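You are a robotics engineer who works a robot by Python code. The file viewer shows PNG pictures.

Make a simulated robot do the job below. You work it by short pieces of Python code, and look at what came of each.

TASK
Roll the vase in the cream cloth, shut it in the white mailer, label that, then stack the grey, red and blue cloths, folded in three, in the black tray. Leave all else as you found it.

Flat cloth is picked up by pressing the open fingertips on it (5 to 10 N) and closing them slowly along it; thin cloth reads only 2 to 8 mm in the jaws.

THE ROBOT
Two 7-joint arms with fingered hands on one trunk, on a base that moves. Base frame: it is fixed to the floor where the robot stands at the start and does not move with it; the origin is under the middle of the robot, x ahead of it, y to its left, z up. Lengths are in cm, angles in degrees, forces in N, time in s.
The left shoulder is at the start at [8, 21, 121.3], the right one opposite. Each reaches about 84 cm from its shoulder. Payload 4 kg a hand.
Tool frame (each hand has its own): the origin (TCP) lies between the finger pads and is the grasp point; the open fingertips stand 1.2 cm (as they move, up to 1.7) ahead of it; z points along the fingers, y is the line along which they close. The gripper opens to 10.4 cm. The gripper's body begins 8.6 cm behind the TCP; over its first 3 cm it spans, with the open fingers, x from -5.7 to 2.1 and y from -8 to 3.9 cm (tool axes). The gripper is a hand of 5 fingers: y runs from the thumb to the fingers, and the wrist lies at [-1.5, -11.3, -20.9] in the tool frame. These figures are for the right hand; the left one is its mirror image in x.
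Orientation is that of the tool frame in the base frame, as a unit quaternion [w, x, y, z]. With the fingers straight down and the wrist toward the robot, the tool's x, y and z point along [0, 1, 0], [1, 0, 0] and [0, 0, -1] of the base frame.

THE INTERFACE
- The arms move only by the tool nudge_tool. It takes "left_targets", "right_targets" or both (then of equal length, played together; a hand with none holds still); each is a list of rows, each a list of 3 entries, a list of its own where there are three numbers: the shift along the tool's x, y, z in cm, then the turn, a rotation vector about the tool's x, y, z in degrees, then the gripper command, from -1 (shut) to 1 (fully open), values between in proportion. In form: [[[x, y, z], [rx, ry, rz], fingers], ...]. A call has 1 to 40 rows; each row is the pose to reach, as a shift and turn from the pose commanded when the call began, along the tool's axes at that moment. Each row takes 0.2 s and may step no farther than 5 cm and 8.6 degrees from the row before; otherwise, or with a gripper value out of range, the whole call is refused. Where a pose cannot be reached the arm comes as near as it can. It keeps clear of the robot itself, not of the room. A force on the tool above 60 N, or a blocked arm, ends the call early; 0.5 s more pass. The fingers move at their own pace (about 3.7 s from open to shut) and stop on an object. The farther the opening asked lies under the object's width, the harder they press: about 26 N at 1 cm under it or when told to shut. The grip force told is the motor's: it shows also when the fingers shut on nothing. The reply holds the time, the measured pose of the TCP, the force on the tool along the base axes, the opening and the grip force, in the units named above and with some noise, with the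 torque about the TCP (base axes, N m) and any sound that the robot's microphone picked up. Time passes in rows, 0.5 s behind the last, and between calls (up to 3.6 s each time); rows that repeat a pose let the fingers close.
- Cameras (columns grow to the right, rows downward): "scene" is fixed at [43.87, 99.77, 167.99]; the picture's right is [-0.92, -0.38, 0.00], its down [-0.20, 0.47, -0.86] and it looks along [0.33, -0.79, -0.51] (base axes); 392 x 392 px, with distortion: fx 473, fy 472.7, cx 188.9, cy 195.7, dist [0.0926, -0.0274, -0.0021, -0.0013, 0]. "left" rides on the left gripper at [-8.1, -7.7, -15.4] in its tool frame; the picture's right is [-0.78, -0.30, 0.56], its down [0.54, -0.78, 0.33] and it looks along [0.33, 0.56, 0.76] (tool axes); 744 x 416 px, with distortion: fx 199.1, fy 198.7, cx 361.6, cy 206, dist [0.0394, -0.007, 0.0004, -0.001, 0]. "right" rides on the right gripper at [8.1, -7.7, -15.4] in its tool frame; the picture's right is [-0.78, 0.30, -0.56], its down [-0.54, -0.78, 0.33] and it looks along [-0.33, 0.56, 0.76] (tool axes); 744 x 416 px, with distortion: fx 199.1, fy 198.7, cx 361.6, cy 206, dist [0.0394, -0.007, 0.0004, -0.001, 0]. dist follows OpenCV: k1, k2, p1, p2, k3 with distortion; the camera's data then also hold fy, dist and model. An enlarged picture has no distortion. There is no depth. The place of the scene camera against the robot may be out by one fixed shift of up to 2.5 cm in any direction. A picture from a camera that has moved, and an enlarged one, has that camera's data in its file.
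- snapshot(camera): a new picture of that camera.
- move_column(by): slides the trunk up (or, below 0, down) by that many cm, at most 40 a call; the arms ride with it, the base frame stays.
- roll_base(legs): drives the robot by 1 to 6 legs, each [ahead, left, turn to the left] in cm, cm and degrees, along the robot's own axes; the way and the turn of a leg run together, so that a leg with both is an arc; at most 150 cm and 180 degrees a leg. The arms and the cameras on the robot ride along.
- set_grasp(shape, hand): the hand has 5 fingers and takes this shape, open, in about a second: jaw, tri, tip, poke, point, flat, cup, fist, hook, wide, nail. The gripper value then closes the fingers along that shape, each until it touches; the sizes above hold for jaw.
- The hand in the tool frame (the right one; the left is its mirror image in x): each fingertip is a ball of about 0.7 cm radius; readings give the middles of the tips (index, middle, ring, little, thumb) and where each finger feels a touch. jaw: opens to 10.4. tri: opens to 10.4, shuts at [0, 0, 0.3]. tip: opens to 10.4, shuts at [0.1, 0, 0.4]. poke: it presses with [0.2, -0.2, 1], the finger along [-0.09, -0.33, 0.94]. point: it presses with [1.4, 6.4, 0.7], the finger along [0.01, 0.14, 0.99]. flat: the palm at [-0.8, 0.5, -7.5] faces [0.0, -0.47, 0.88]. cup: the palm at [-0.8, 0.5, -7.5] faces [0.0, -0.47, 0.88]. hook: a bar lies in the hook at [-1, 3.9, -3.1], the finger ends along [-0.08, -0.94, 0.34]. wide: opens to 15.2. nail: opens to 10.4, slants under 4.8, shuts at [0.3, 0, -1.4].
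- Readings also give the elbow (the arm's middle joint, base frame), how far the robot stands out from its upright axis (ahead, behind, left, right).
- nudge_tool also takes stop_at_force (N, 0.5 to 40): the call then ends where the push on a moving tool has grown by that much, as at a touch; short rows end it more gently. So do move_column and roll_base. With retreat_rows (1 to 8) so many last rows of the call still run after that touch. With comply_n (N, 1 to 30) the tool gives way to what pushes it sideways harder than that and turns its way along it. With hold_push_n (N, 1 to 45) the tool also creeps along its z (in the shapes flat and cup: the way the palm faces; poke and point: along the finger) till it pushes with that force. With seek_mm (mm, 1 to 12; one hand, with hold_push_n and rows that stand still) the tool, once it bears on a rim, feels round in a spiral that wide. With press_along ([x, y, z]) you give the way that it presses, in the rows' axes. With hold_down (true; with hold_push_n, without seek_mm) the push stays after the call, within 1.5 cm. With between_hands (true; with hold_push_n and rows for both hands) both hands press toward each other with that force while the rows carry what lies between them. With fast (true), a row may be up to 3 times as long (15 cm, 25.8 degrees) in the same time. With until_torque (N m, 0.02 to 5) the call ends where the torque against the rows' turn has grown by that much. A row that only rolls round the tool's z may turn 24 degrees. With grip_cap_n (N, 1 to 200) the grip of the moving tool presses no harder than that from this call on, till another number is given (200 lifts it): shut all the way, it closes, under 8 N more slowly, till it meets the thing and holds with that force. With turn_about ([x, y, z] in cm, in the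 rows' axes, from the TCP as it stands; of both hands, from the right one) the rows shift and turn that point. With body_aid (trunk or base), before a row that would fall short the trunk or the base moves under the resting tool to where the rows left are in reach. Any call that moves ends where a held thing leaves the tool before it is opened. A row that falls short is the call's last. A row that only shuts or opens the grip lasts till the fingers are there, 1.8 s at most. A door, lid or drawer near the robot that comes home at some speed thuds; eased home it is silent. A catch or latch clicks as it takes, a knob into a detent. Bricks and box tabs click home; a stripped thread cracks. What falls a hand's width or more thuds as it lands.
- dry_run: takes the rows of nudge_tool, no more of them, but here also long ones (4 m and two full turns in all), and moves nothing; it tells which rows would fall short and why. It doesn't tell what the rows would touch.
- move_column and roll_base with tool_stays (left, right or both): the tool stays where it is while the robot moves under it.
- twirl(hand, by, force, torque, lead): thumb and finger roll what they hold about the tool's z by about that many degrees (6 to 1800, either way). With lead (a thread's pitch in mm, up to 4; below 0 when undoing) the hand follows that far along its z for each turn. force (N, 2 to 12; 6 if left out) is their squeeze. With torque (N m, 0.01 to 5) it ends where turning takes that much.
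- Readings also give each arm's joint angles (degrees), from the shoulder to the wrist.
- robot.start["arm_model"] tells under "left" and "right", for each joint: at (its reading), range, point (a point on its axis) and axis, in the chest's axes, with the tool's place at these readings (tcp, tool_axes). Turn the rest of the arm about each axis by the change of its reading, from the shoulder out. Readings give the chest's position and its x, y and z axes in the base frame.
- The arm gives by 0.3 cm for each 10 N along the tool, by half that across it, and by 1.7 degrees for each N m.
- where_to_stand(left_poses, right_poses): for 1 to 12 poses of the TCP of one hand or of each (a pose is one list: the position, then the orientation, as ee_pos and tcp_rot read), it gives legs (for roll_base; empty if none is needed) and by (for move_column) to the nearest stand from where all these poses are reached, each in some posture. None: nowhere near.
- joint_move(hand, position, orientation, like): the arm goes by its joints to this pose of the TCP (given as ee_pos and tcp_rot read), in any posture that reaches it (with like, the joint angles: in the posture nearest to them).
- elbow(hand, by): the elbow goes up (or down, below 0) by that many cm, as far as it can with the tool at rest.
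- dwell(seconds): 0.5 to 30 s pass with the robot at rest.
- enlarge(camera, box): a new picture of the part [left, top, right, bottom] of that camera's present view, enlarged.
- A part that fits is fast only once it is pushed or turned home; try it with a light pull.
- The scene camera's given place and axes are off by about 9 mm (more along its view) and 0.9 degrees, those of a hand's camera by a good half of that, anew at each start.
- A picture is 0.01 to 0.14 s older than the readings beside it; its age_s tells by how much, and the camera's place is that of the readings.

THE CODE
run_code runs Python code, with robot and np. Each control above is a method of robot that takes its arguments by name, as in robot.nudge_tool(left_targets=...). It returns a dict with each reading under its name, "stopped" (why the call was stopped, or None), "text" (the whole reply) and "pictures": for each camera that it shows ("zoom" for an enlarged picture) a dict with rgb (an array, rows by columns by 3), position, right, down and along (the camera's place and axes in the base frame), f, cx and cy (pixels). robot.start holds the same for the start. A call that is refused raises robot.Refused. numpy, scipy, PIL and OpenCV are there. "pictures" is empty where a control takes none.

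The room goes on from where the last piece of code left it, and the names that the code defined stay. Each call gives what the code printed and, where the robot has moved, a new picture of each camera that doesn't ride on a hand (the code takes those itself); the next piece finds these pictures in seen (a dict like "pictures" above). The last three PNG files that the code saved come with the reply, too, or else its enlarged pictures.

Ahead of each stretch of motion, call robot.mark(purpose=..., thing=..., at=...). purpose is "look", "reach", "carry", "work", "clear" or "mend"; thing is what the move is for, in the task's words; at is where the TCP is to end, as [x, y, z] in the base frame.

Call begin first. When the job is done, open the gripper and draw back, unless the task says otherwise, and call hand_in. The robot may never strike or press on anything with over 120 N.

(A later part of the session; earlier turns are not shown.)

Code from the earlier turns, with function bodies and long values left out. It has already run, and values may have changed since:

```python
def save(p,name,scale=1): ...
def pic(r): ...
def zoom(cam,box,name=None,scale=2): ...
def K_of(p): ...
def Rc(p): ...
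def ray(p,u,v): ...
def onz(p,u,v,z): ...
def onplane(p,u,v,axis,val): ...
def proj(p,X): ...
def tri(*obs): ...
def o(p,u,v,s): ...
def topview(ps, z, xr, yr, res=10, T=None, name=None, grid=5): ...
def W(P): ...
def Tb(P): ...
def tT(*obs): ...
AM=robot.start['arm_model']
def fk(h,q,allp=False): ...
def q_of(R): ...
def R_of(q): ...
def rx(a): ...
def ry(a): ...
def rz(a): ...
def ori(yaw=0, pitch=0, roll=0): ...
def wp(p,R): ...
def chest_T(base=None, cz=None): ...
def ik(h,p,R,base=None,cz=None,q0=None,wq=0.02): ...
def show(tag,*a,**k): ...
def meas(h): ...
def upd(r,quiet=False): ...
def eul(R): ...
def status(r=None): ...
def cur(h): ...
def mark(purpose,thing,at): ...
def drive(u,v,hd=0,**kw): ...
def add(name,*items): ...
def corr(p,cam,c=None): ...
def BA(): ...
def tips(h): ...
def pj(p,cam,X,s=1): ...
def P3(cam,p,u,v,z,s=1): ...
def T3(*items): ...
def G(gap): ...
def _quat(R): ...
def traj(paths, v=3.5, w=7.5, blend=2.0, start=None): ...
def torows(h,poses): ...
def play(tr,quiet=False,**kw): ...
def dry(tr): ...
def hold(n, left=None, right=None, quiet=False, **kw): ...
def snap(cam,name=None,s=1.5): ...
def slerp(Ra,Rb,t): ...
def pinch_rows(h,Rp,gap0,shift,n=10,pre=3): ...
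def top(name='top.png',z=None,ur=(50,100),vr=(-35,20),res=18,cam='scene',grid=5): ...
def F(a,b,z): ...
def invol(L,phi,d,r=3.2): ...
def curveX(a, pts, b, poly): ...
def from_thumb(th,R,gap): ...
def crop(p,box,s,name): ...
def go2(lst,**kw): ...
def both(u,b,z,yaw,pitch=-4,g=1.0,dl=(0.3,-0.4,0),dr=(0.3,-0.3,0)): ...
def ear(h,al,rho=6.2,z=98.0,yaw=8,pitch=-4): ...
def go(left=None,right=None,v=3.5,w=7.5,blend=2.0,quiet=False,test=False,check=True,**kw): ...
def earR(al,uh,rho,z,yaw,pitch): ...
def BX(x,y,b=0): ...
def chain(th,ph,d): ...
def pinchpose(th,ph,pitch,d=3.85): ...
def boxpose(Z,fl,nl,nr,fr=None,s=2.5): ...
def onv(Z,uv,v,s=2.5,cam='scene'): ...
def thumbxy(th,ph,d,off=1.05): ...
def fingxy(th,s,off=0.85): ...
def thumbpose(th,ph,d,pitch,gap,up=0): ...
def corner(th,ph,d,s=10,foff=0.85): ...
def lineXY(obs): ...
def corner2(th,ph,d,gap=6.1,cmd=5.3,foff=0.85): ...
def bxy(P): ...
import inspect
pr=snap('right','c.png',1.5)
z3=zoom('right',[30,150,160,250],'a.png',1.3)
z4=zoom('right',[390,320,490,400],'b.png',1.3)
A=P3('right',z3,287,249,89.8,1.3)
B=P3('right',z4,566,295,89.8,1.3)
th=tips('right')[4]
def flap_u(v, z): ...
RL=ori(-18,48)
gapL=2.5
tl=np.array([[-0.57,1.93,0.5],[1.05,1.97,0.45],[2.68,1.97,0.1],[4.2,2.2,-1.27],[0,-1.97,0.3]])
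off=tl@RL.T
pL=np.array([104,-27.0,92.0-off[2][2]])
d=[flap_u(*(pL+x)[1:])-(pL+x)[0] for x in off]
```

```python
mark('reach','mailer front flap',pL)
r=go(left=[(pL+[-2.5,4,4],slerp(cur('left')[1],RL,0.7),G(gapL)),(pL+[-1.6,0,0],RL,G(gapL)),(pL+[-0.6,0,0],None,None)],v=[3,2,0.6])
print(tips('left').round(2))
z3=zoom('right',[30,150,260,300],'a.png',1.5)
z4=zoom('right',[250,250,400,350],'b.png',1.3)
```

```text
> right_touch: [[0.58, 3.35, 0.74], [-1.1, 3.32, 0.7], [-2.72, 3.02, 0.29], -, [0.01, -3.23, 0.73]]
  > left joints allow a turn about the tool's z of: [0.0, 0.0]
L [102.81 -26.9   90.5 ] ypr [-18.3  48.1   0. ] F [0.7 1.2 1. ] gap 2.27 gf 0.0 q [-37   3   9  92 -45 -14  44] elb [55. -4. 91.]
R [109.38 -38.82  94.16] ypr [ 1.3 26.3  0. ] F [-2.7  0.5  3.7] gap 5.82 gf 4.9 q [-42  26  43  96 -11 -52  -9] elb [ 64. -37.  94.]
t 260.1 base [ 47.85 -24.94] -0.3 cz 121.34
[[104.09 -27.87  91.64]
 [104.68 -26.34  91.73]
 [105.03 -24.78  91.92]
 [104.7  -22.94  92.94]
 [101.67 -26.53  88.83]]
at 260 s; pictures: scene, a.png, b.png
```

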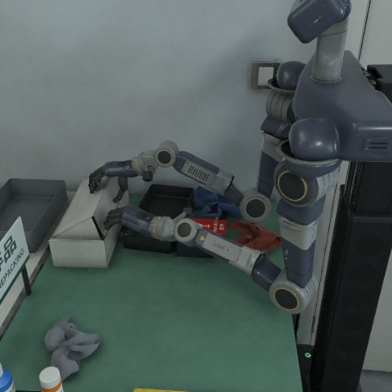

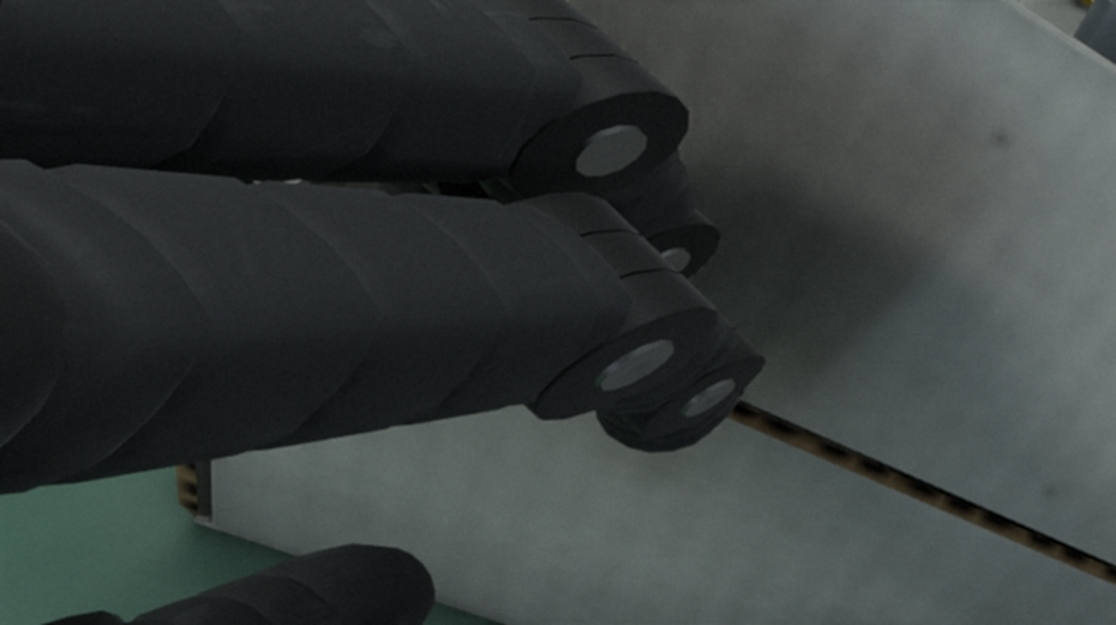

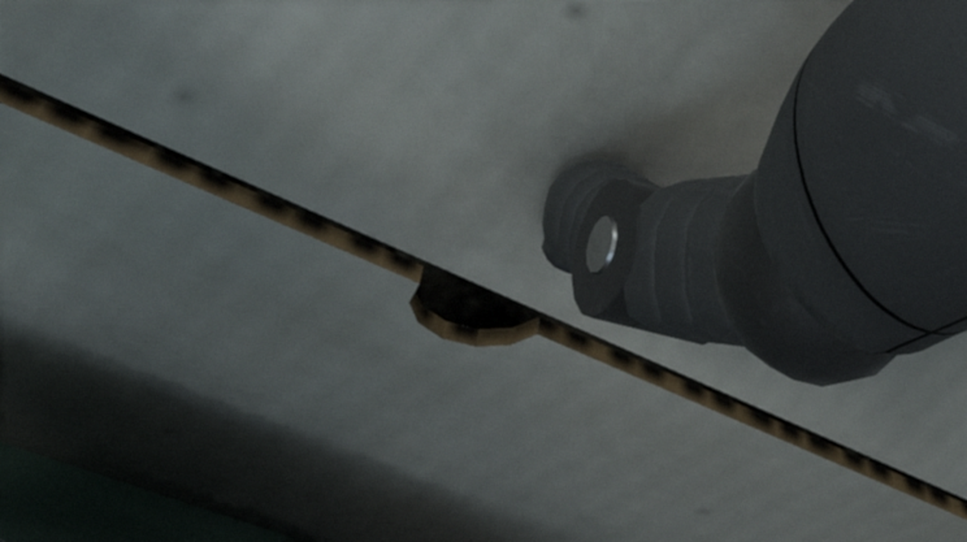

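```python
mark('work','mailer front flap',pL+[0.45,0,0])
pr0,Rr0=cur('right')
r=go(left=[(pL+[0.45,0,0],None,None)],right=[(pr0+[-0.2,0,0],None,None)],v=0.3,blend=1,check=False)
print(tips('left').round(2))
z4=zoom('right',[250,250,400,350],'b.png',1.3)
z2=zoom('scene',[88,210,118,245],'a.png',2)
```

```text
> left_touch: [-, -, [3.18, 2.4, 0.28], -, -]
  > right_touch: [[0.59, 3.31, 0.71], [-1.16, 3.3, 0.73], [-2.74, 3.04, 0.3], -, [-0.05, -3.01, 0.65]]
  > left joints allow a turn about the tool's z of: [0.0, 0.0]
  > right joints allow a turn about the tool's z of: [180.0, -190.0]
L [103.84 -26.88  90.55] ypr [-18.3  48.2   0.1] F [-2.2  0.1  0.4] gap 2.27 gf 0.1 q [-36   5   9  91 -41 -14  40] elb [56. -5. 91.]
R [109.29 -38.83  94.11] ypr [ 1.3 26.4  0. ] F [1.8 0.4 2.5] gap 5.68 gf 5.2 q [-42  26  43  96 -11 -52  -9] elb [ 63. -37.  94.]
t 261.6 base [ 47.85 -24.94] -0.3 cz 121.34
[[105.13 -27.85  91.7 ]
 [105.72 -26.32  91.79]
 [105.76 -24.59  91.96]
 [105.73 -22.93  93.  ]
 [102.7  -26.51  88.88]]
at 262 s; pictures: scene, b.png, a.png
```

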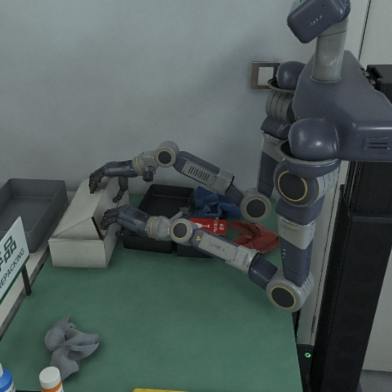

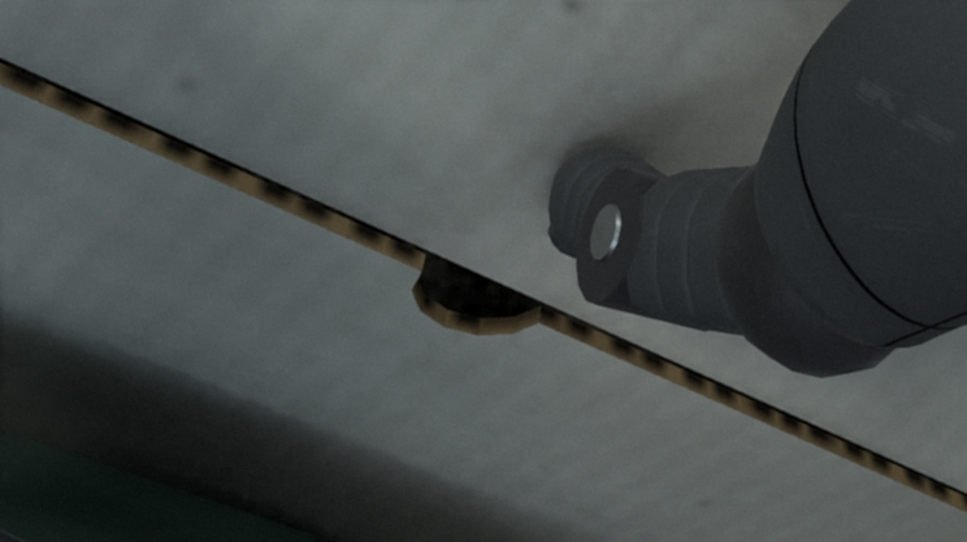

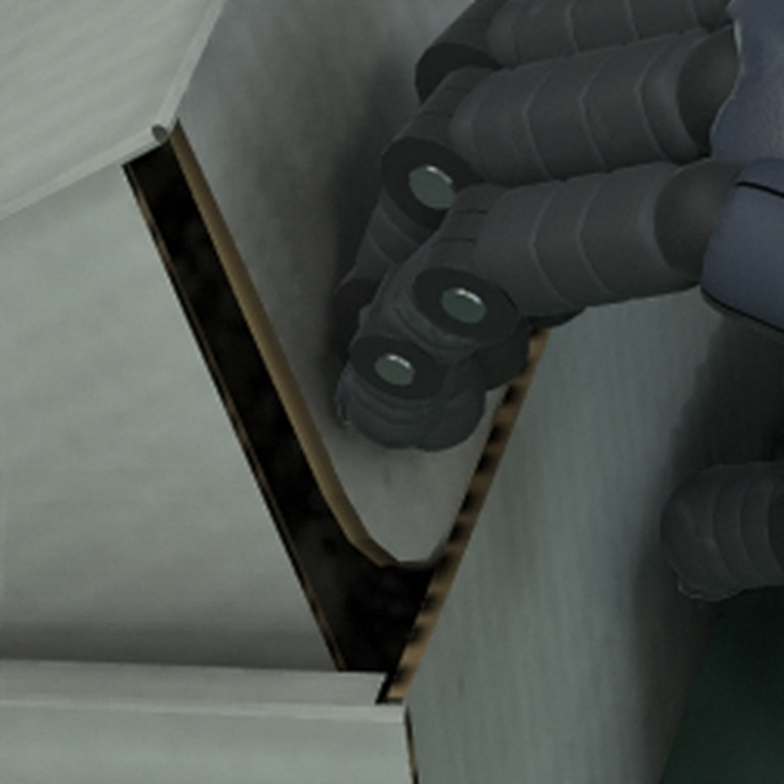

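```python
pl=snap('left','c.png',1.5)
print(Tb(corr(pl,'left')['position']).round(1),Tb(corr(pr,'right')['position']).round(1))
print(pj(pl,'left',np.array([105.5,-38.3,89.8]),1))
```

```text
[ 85.5 -29.5  95.6] [ 96.  -30.9 104.4]
[[456.98 182.85]]
at 262 s; pictures: c.png
```

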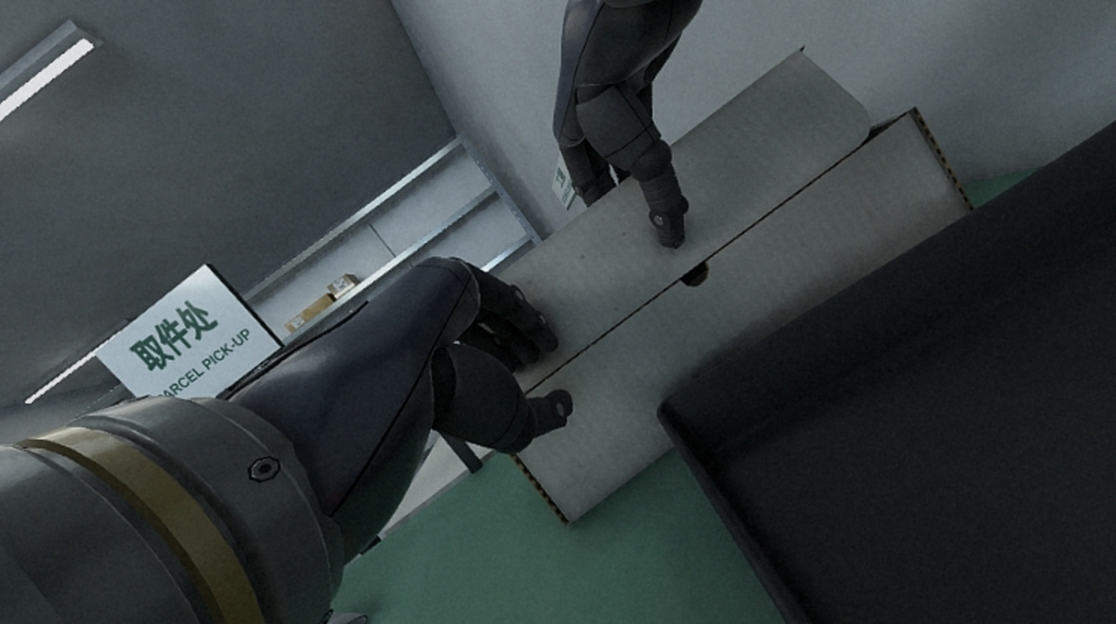

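```python
za=zoom('left',[440,165,490,200],'a.png',1.5)
zb=zoom('right',[295,285,345,320],'b.png',1.5)
zc=zoom('left',[560,60,625,110],'c.png',1.5)
```

```text
at 262 s; pictures: a.png, b.png, c.png
```

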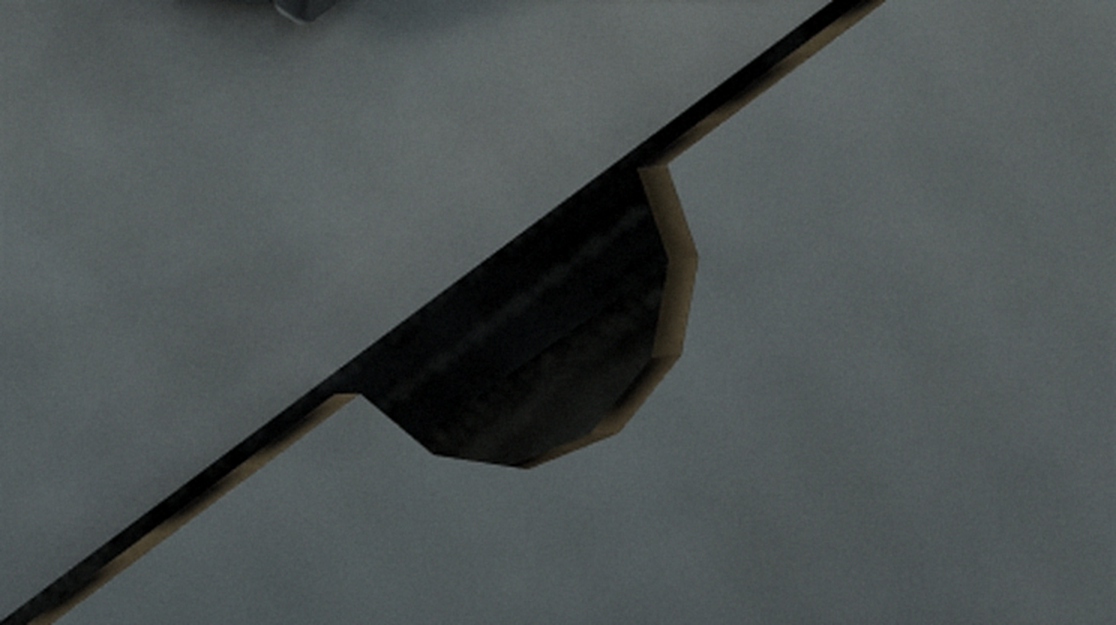

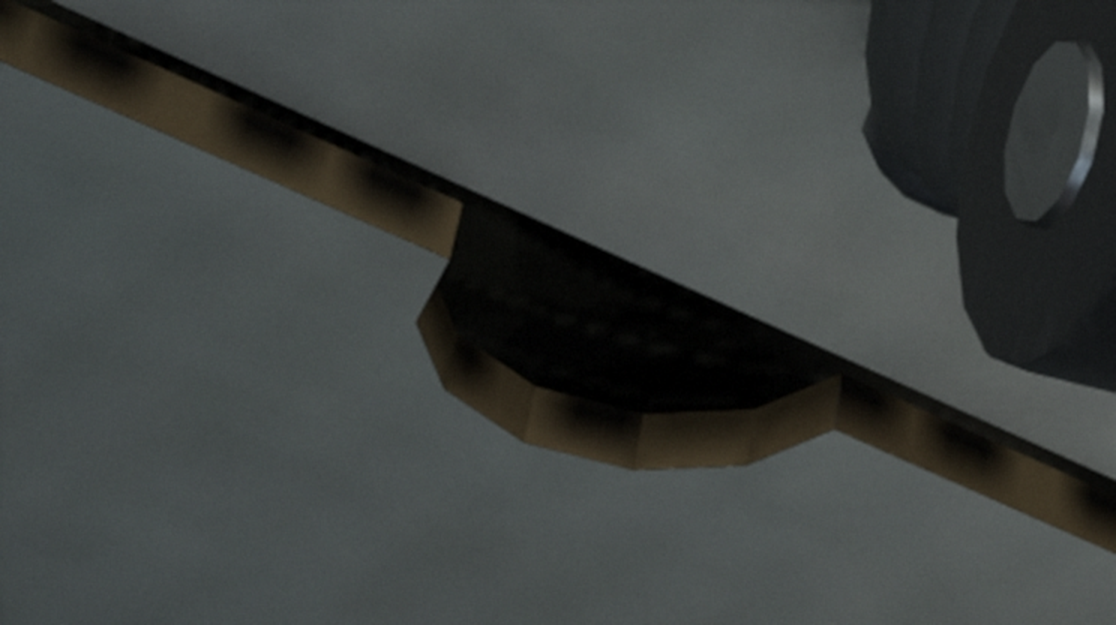

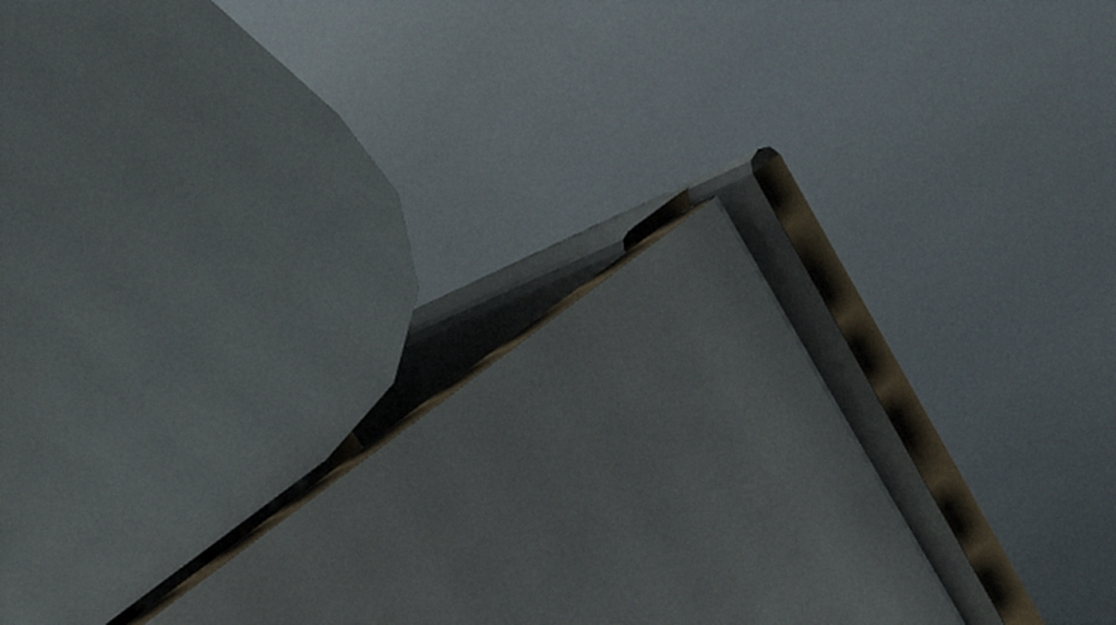

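```python
pr0,Rr0=cur('right'); pl0,_=cur('left')
mark('work','mailer lid',pr0+[-0.15,0,-1.0])
r=go(left=[(pl0+[0.15,0,-0.1],None,None),(pl0+[0.2,0,-0.6],None,None)],right=[(pr0+[0,0,-0.3],None,None),(pr0+[-0.15,0,-1.1],None,None)],v=[0.15,0.25],blend=1,check=False)
za=zoom('left',[430,155,500,210],'a.png',1.2)
zb=zoom('right',[280,270,380,340],'b.png',1.2)
```

```text
> left_touch: [-, -, [3.2, 2.67, 0.36], -, -]
  > right_touch: [[0.6, 3.27, 0.76], [-1.1, 3.32, 0.84], [-2.65, 3.05, 0.42], -, [-0.02, -2.76, 0.7]]
  > left joints allow a turn about the tool's z of: [0.0, 0.0]
  > right joints allow a turn about the tool's z of: [180.0, -190.0]
L [104.02 -26.85  89.95] ypr [-18.3  48.1   0. ] F [0.  1.4 0.7] gap 2.3 gf 0.0 q [-36   5   9  90 -44 -12  43] elb [56. -5. 91.]
R [109.17 -38.81  93.18] ypr [ 1.3 26.7  0. ] F [ 1.4 -0.   4.2] gap 5.54 gf 5.3 q [-42  25  43  95 -10 -50  -8] elb [ 63. -38.  94.]
t 263.5 base [ 47.85 -24.94] -0.3 cz 121.34
at 263 s; pictures: scene, a.png, b.png
```

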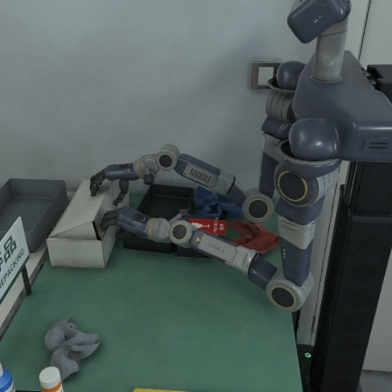

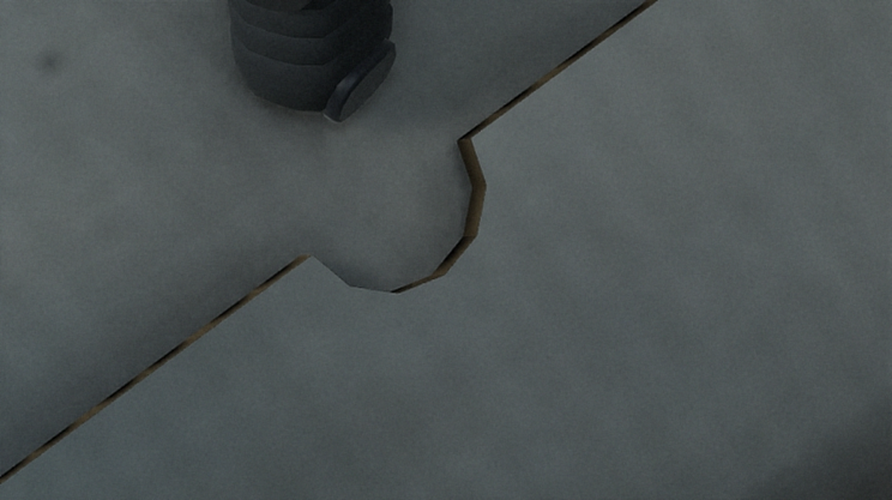

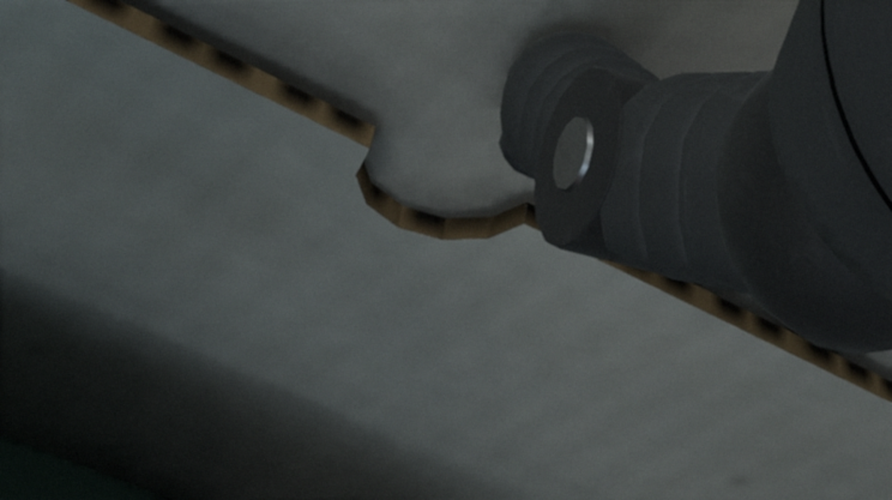

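```python
f0=tips('right')[1].copy(); print(f0)
def from_fing(f,R,gap,xo=-1.1): return f-R@np.array([xo,gap/2+0.74,0.35])
pr0,Rr0=cur('right'); pl0,_=cur('left')
K=[]
for du,z,pit,gp in((-0.15,f0[2]-0.45,21,7.6),(-0.55,f0[2]-1.6,14,7.6),(-0.95,91.6,9,7.6)):
    R=ori(1.2,pit); K.append((from_fing(np.array([f0[0]+du,f0[1],z]),R,gp),R,G(gp)))
print([k[0].round(2) for k in K])
mark('work','mailer lid',K[-1][0])
r=go(left=[(pl0+[-2.5,0.8,1.2],None,None),(pl0+[-5,5,5],ori(-24,42),None),(np.array([96.,-15,100]),ori(-30,35),None)],right=K,v=[0.8,2,2],w=3.5,blend=1)
print(tips('right').round(2))
pl=snap('left','a.png',1.5)
```

```text
[112.68 -39.82  94.45]
[array([108.14, -38.82,  92.7 ]), array([107.61, -38.82,  92.09]), array([107.17, -38.82,  91.24])]
  > right_touch: [[0.62, 4.25, 1.01], [-0.76, 4.87, 1.16], -, -, -]
  > left joints allow a turn about the tool's z of: [240.0, -270.0]
  > right joints allow a turn about the tool's z of: [150.0, -150.0]
L [ 95.82 -14.79  99.98] ypr [-30.2  35.2  -0.2] F [ 1.3  0.6 -1.1] gap 2.3 gf 0.1 q [-22   3  26 124  36 -63 -31] elb [55. -5. 91.]
R [107.2  -38.75  91.31] ypr [ 0.8  9.1 -0.4] F [ 2.5 -0.4  1.8] gap 7.7 gf 0.1 q [-39  34  42  91 -17 -70 -10] elb [ 67. -35.  96.]
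t 266.5 base [ 47.85 -24.94] -0.3 cz 121.34
[[111.76 -38.11  91.62]
 [111.94 -39.72  91.65]
 [111.69 -41.33  92.04]
 [111.79 -42.95  93.52]
 [102.7  -38.8   90.31]]
at 267 s; pictures: scene, a.png
```

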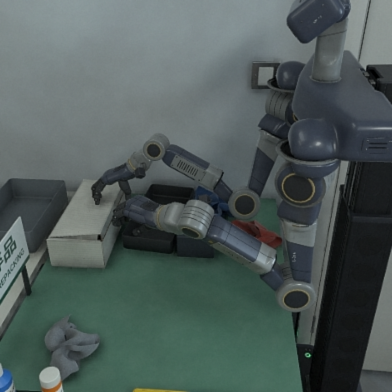

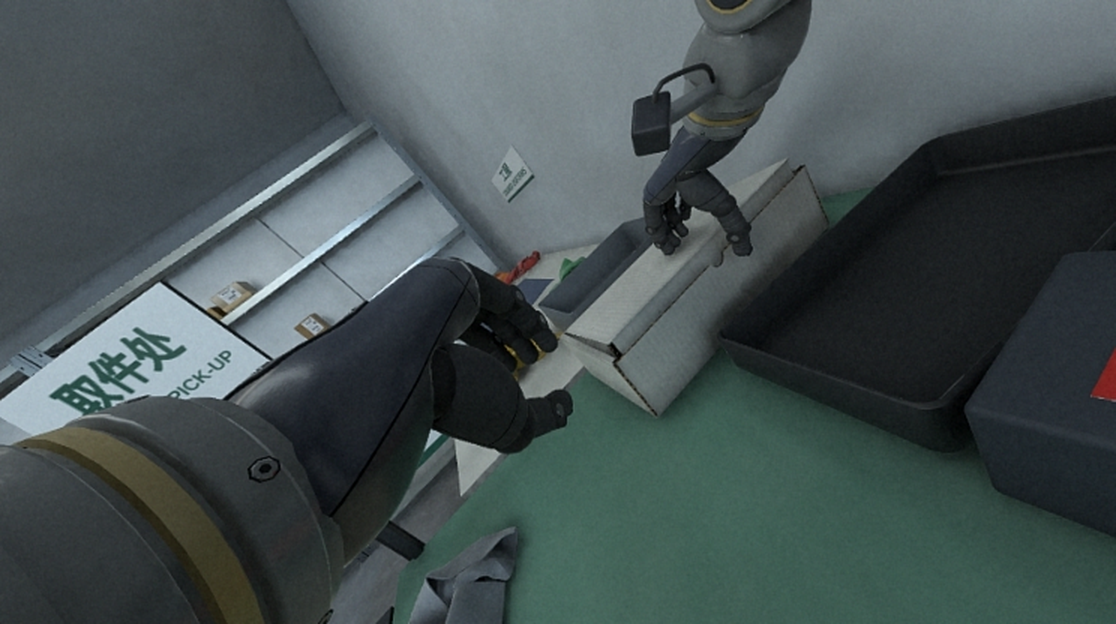

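```python
pr0,Rr0=cur('right')
mark('work','mailer lid',pr0+[-0.15,0,-1.4])
r=go(right=[(pr0+[-0.2,0,-2.0],None,None)],v=0.3,blend=1,check=False,stop_at_force=11)
print(tips('right').round(2))
za=zoom('left',[350,90,570,290],'a.png',1.5)
zs=zoom('scene',[30,160,150,280],'b.png',2)
```

```text
> right_touch: [-, [-0.94, 4.81, 1.05], -, -, -]
  > right joints allow a turn about the tool's z of: [150.0, -150.0]
L [ 95.86 -14.83  99.91] ypr [-30.2  35.1  -0.2] F [ 1.2  0.1 -0.9] gap 2.3 gf 0.1 q [-22   3  26 123  36 -63 -31] elb [55. -5. 91.]
R [106.99 -38.74  89.56] ypr [ 0.8  9.5 -0.4] F [0.6 0.5 6.9] gap 7.7 gf 0.2 q [-40  31  42  90 -16 -67  -9] elb [ 66. -36.  95.]
t 268.6 base [ 47.85 -24.94] -0.3 cz 121.35
[[111.55 -38.1   89.9 ]
 [111.78 -39.8   90.01]
 [111.48 -41.32  90.32]
 [111.56 -42.93  91.8 ]
 [102.5  -38.79  88.53]]
at 269 s; pictures: scene, a.png, b.png
```

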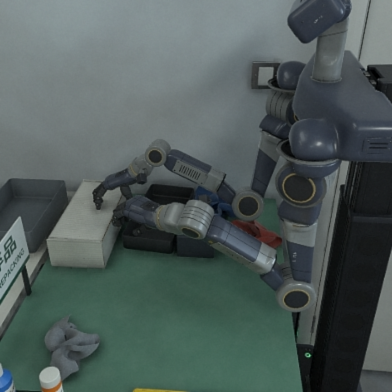

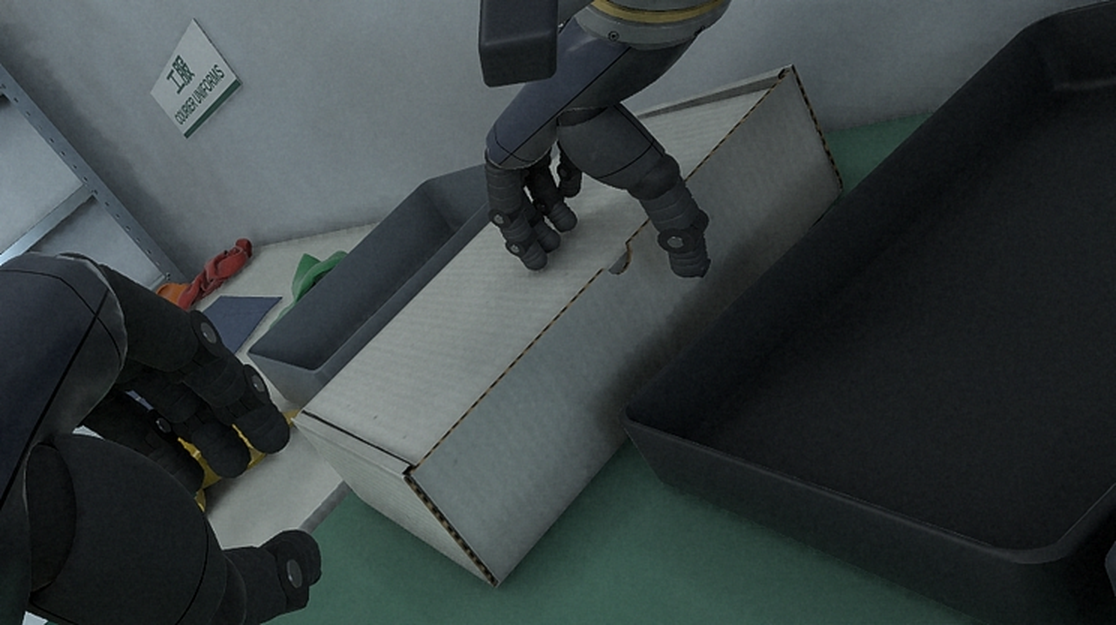

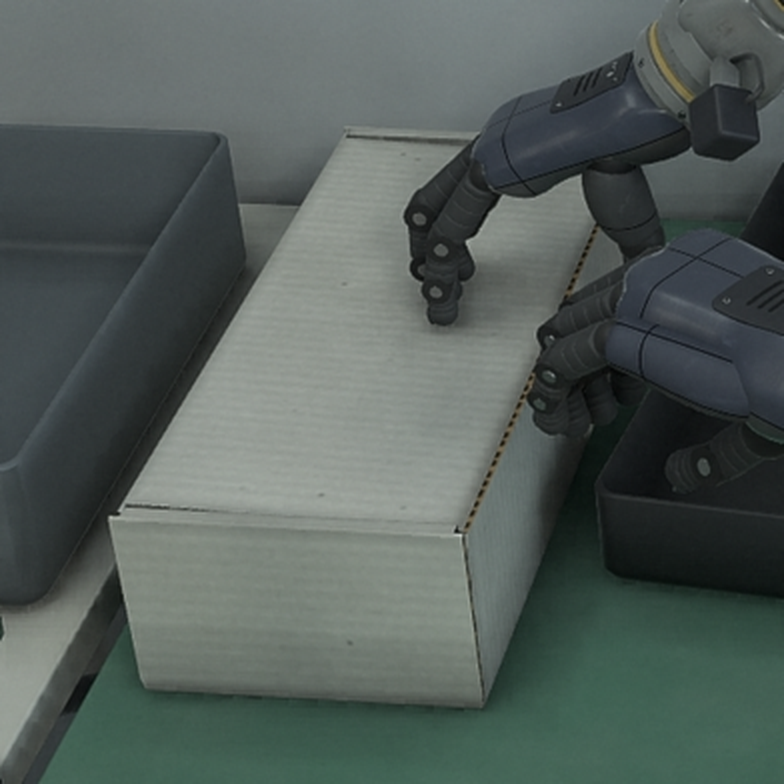

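```python
pr0,Rr0=cur('right')
mark('clear','mailer',[102,-38,98])
r=go(right=[(pr0+[0,0,2.5],None,None),(np.array([102,-38,98.]),ori(0,25),G(5))],v=[1.0,2.5],blend=1.5)
za=zoom('left',[350,90,570,290],'a.png',1.5)
zs=zoom('scene',[30,160,150,280],'b.png',2)
zl=zoom('scene',[170,180,290,270],'c.png',2.2)
```

```text
> right joints allow a turn about the tool's z of: [200.0, -230.0]
L [ 95.9  -14.87  99.91] ypr [-30.2  35.1  -0.2] F [ 1.4  1.2 -1.2] gap 2.3 gf 0.0 q [-22   3  26 123  36 -63 -31] elb [55. -5. 91.]
R [102.05 -38.02  97.96] ypr [-0.  24.5 -0.1] F [1.5 0.2 0.1] gap 5.01 gf 0.0 q [-50  20  43 114 -16 -66  -1] elb [ 60. -38.  93.]
t 271.3 base [ 47.85 -24.94] -0.3 cz 121.32
at 271 s; pictures: scene, a.png, b.png, c.png
```

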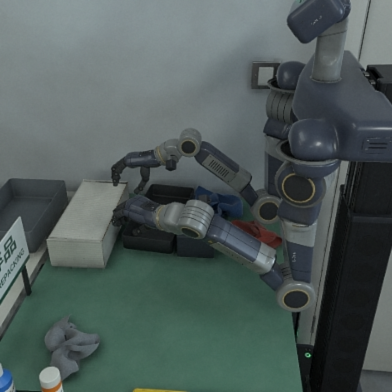

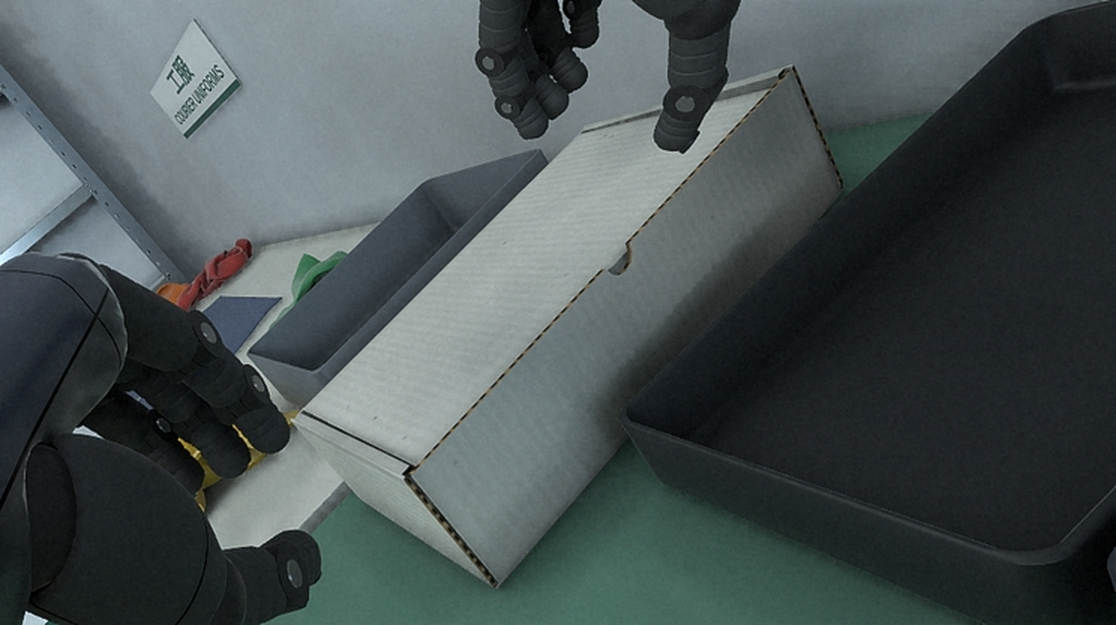

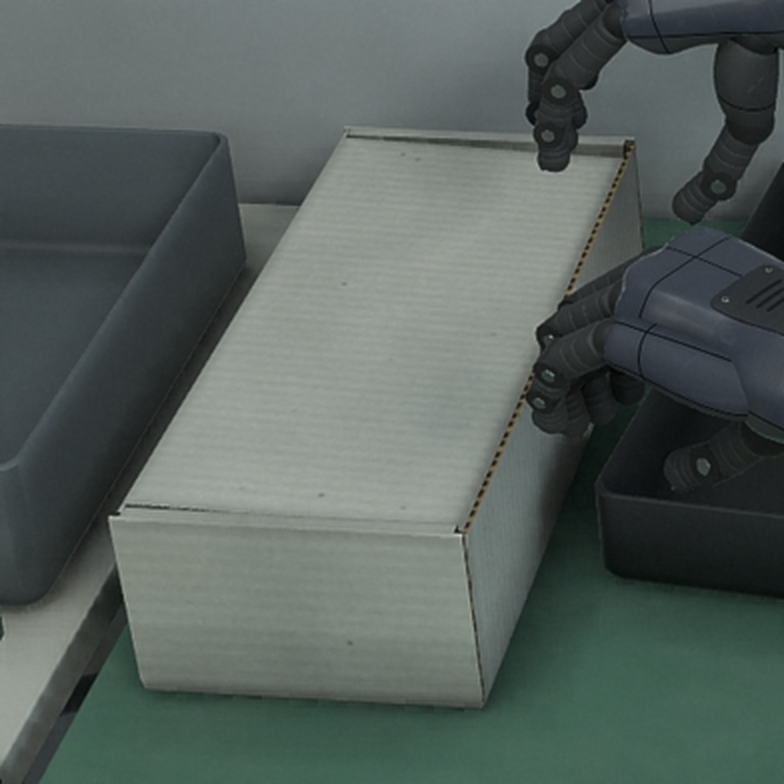

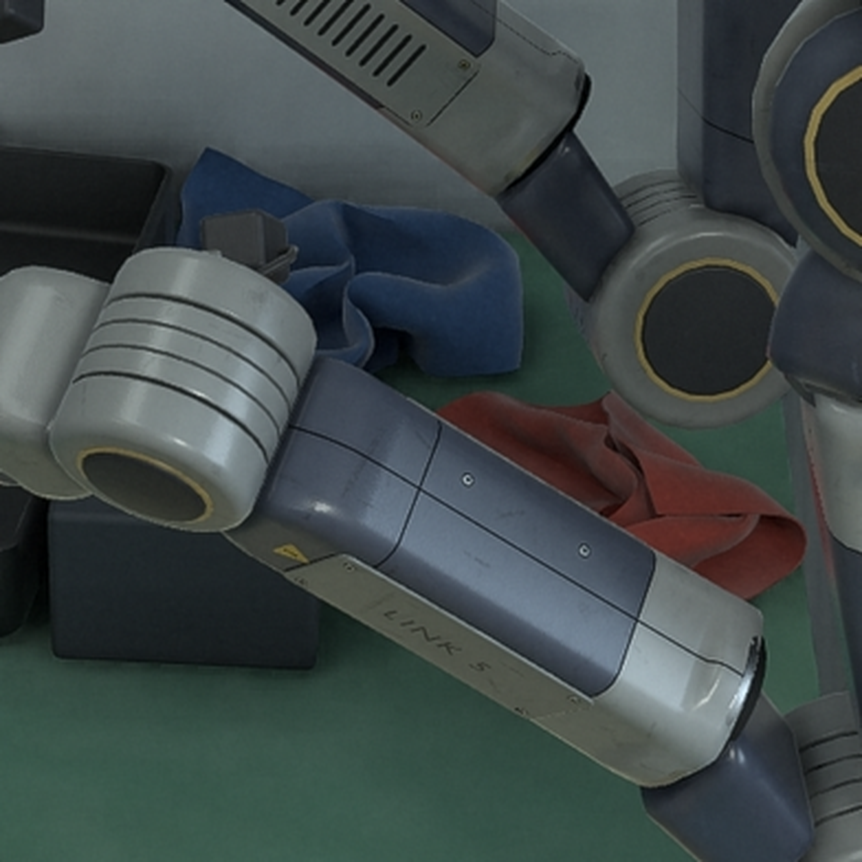

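```python
print(AM['right']['range'],AM['left']['range'])
qR=np.array([-50,20,43,114,-16,-66,-1.]); qL=np.array([-22,3,26,123,36,-63,-31.])
for base in((30,-19,0),(26,-19,0)):
  print(base)
  show('pinch','right',[72.7,-33.7,87.7],ori(0,50),base,121.4,qR)
  show('place','right',[108.5,-38,92],ori(0,50),base,121.4,qR)
  show('press','right',[114,-38,90.5],ori(0,25),base,121.4,qR)
  show('pressL','left',[114,-36,90.5],ori(-35,30),base,121.4,qL)
  show('grey','left',[104,6,82],ori(0,10),base,121.4,qL)
  show('blue','right',[74,-55,82],ori(0,0),base,121.4,qR)
  show('red','right',[62,-40,82],ori(0,0),base,121.4,qR)
  show('tray','right',[95,-55,83],ori(0,10),base,121.4,qR)
  show('trayL','left',[95,-34,83],ori(-20,10),base,121.4,qL)
```

```text
[[-107.0, 107.0], [-66.0, 124.0], [-147.0, 147.0], [2.0, 147.0], [-164.0, 164.0], [-115.0, 115.0], [-172.0, 172.0]] [[-107.0, 107.0], [-66.0, 124.0], [-147.0, 147.0], [2.0, 147.0], [-164.0, 164.0], [-115.0, 115.0], [-172.0, 172.0]]
(30, -19, 0)
pinch [-73. -37.  22. 109. -85. -52. 107.] err 0.0 0.0 elb [ 31.3 -58.4  98.6] wr [ 49.4 -35.2  92.4]
place [ -23.   48.   60.   47.   72.  -18. -115.] err 0.01 0.0 elb [ 57.  -29.7 100.8] wr [ 85.2 -39.5  96.8]
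press [ -3.  70.  34.   8. -26. -15.  -7.] err 0.01 0.0 elb [ 65.3 -37.5 109.7] wr [ 94.9 -39.5 104.7]
pressL [-24.  71.  13.   5.  41. -11. -58.] err 7.81 3.8 elb [ 62.8  -9.7 109.8] wr [ 90.3 -20.7 104.3]
grey [  0.  50.  17.  36.  -1. -40. -16.] err 0.0 0.0 elb [ 59.7   1.6 100.9] wr [ 89.2   7.5 100.6]
blue [-18.  14.  60. 101.  13. -80. -43.] err 0.0 0.0 elb [ 43.1 -36.4  92.1] wr [ 62.7 -56.5 102.9]
red [-34. -34.  25. 128.   4. -61.  17.] err 0.0 0.0 elb [ 22.2 -49.5  97.5] wr [ 50.7 -41.5 102.9]
tray [ -2.  42.  45.  61.   3. -57. -45.] err 0.0 0.0 elb [ 56.7 -38.   98.2] wr [ 80.2 -56.5 101.6]
trayL [-36.  53.   6.  32. -19. -40.  20.] err 0.0 0.0 elb [ 56.2 -11.5 101.9] wr [ 81.6 -27.5 101.6]
(26, -19, 0)
pinch [-70. -30.  29. 105. -83. -41. 103.] err 0.0 0.0 elb [ 27.2 -55.1  96.3] wr [ 49.4 -35.2  92.4]
place [ -17.   61.   82.   29.   71.  -23. -143.] err 0.01 0.0 elb [ 58.3 -30.6 106.9] wr [ 85.2 -39.5  96.8]
press [ -2.  72.  32.   5. -29. -12.  -2.] err 3.38 1.8 elb [ 61.7 -38.  110.5] wr [ 91.2 -39.4 105. ]
pressL [-23.  71.  11.   5.  45. -10. -60.] err 11.17 5.2 elb [ 59.2  -9.1 110. ] wr [ 86.8 -19.9 104.8]
grey [  5.  65.   6.   9.   4. -28. -13.] err 0.01 0.0 elb [ 59.9   4.2 106.9] wr [ 89.2   7.5 100.6]
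blue [-13.  21.  55.  94.   8. -79. -44.] err 0.0 0.0 elb [ 42.9 -36.1  93.1] wr [ 62.7 -56.5 102.9]
red [-38. -24.  32. 123.   5. -66.  12.] err 0.0 0.0 elb [ 22.4 -47.6  94.7] wr [ 50.7 -41.5 102.9]
tray [  2.  49.  43.  48.  -0. -51. -44.] err 0.0 0.0 elb [ 55.4 -39.5 100.6] wr [ 80.2 -56.5 101.6]
trayL [-31.  67.  -8.   7. -11. -29.  25.] err 0.01 0.0 elb [ 56.9 -11.6 107.9] wr [ 81.6 -27.5 101.6]
at 271 s; pictures: none, as the robot has not moved
```

```python
show('pinch','right',[72.7,-33.7,87.7],ori(0,50),(29,-13,0),121.4,qR)
show('pinch','right',[72.7,-33.7,87.7],ori(-10,50),(29,-13,0),121.4,qR)
mark('reach','label',[83,-26,98])
r=drive(29,-13,0)
pr=snap('right','a.png',1.5); pl=snap('left','b.png',1.5)
zl=zoom('scene',[170,180,290,270],'c.png',2.2)
```

```text
pinch [ -5. -31.   5. 109.   2.   9.   1.] err 0.0 0.0 elb [ 19.6 -35.2  96.7] wr [ 49.4 -35.2  92.5]
pinch [-66. -37.  24. 109. -83. -53. 107.] err 0.0 0.0 elb [ 28.2 -51.5  98.6] wr [ 49.5 -31.1  92.4]
L [ 76.43  -2.6  100.08] ypr [-29.7  35.4  -0.1] F [ 1.5  1.1 -2.4] gap 2.3 gf 0.0 q [-22   3  26 123  36 -63 -31] elb [36.  7. 91.]
R [ 82.73 -25.71  98.2 ] ypr [ 0.5 24.9 -0.2] F [ 0.2  0.4 -0.5] gap 5.01 gf 0.1 q [-50  20  43 113 -16 -66  -1] elb [ 41. -27.  93.]
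t 272.9 base [ 28.31 -13.55] 0.2 cz 121.32
at 273 s; pictures: scene, a.png, b.png, c.png
```

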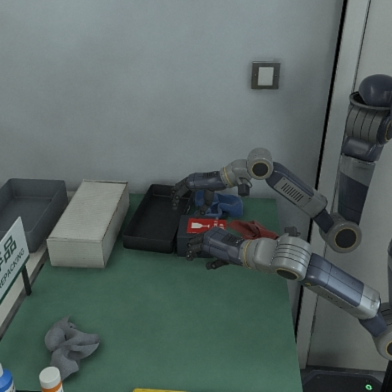

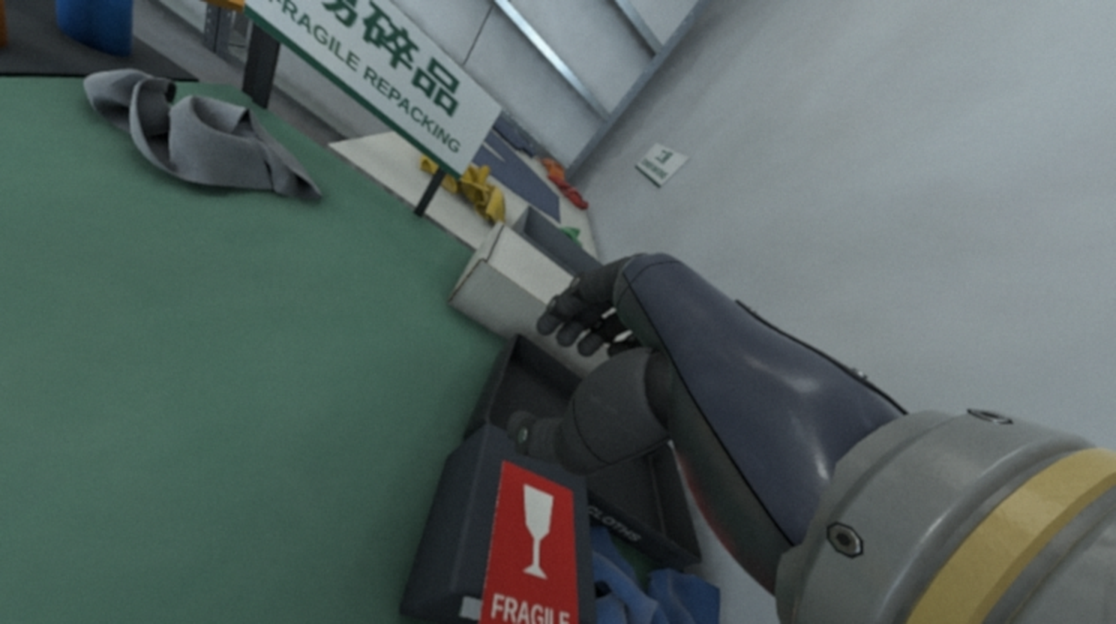

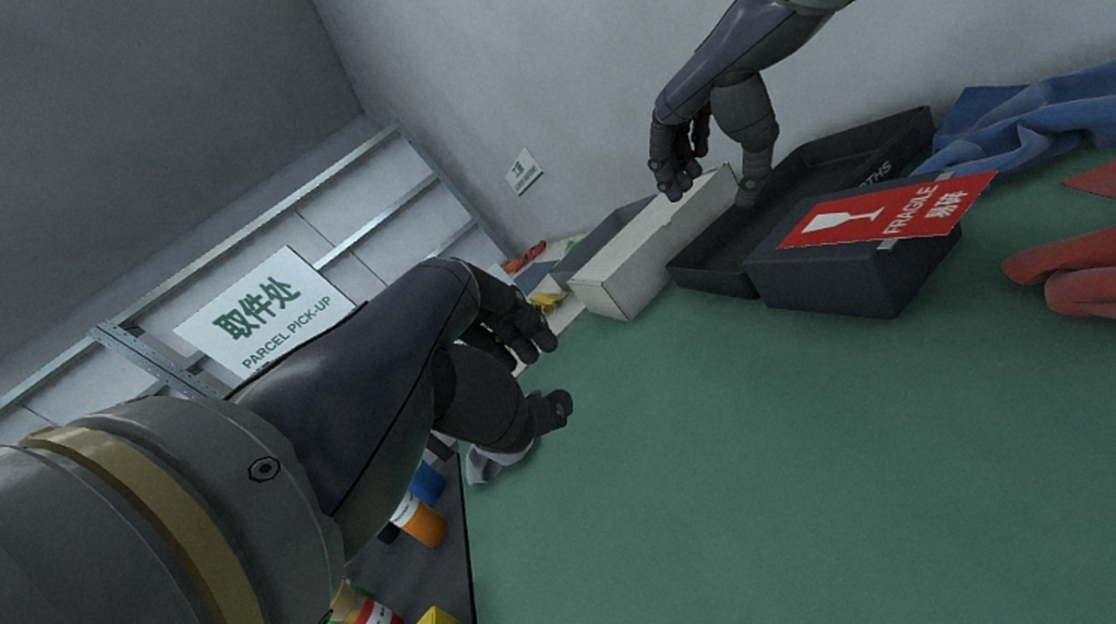

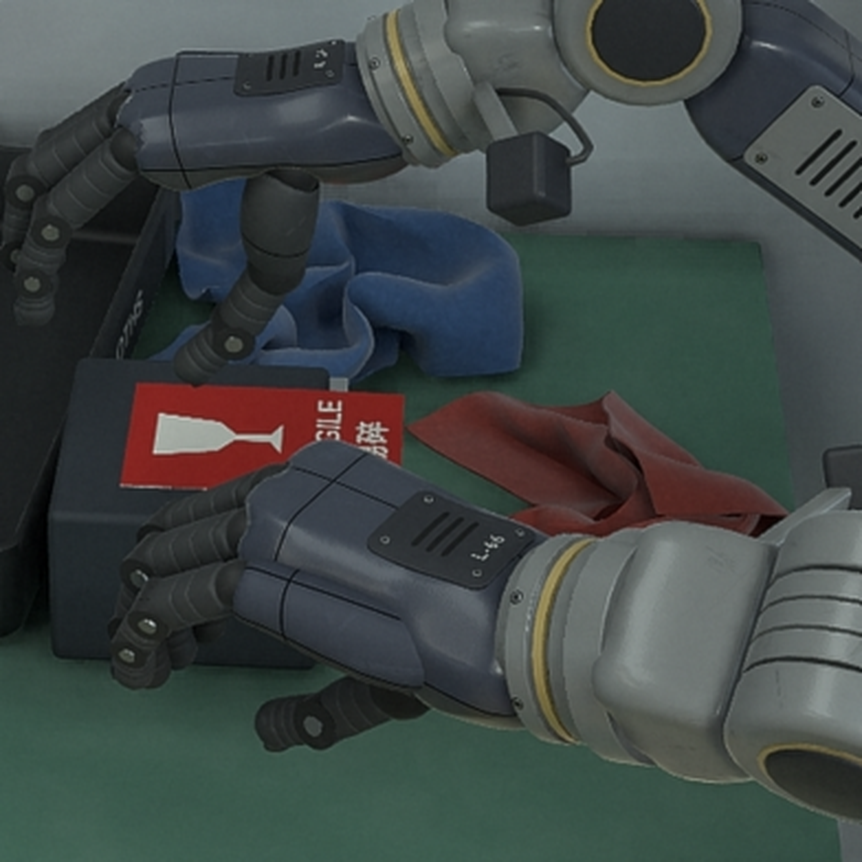

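```python
za=zoom('left',[500,90,744,230],'a.png',1.5)
zb=zoom('right',[270,280,470,416],'b.png',1.3)
```

```text
at 273 s; pictures: a.png, b.png
```

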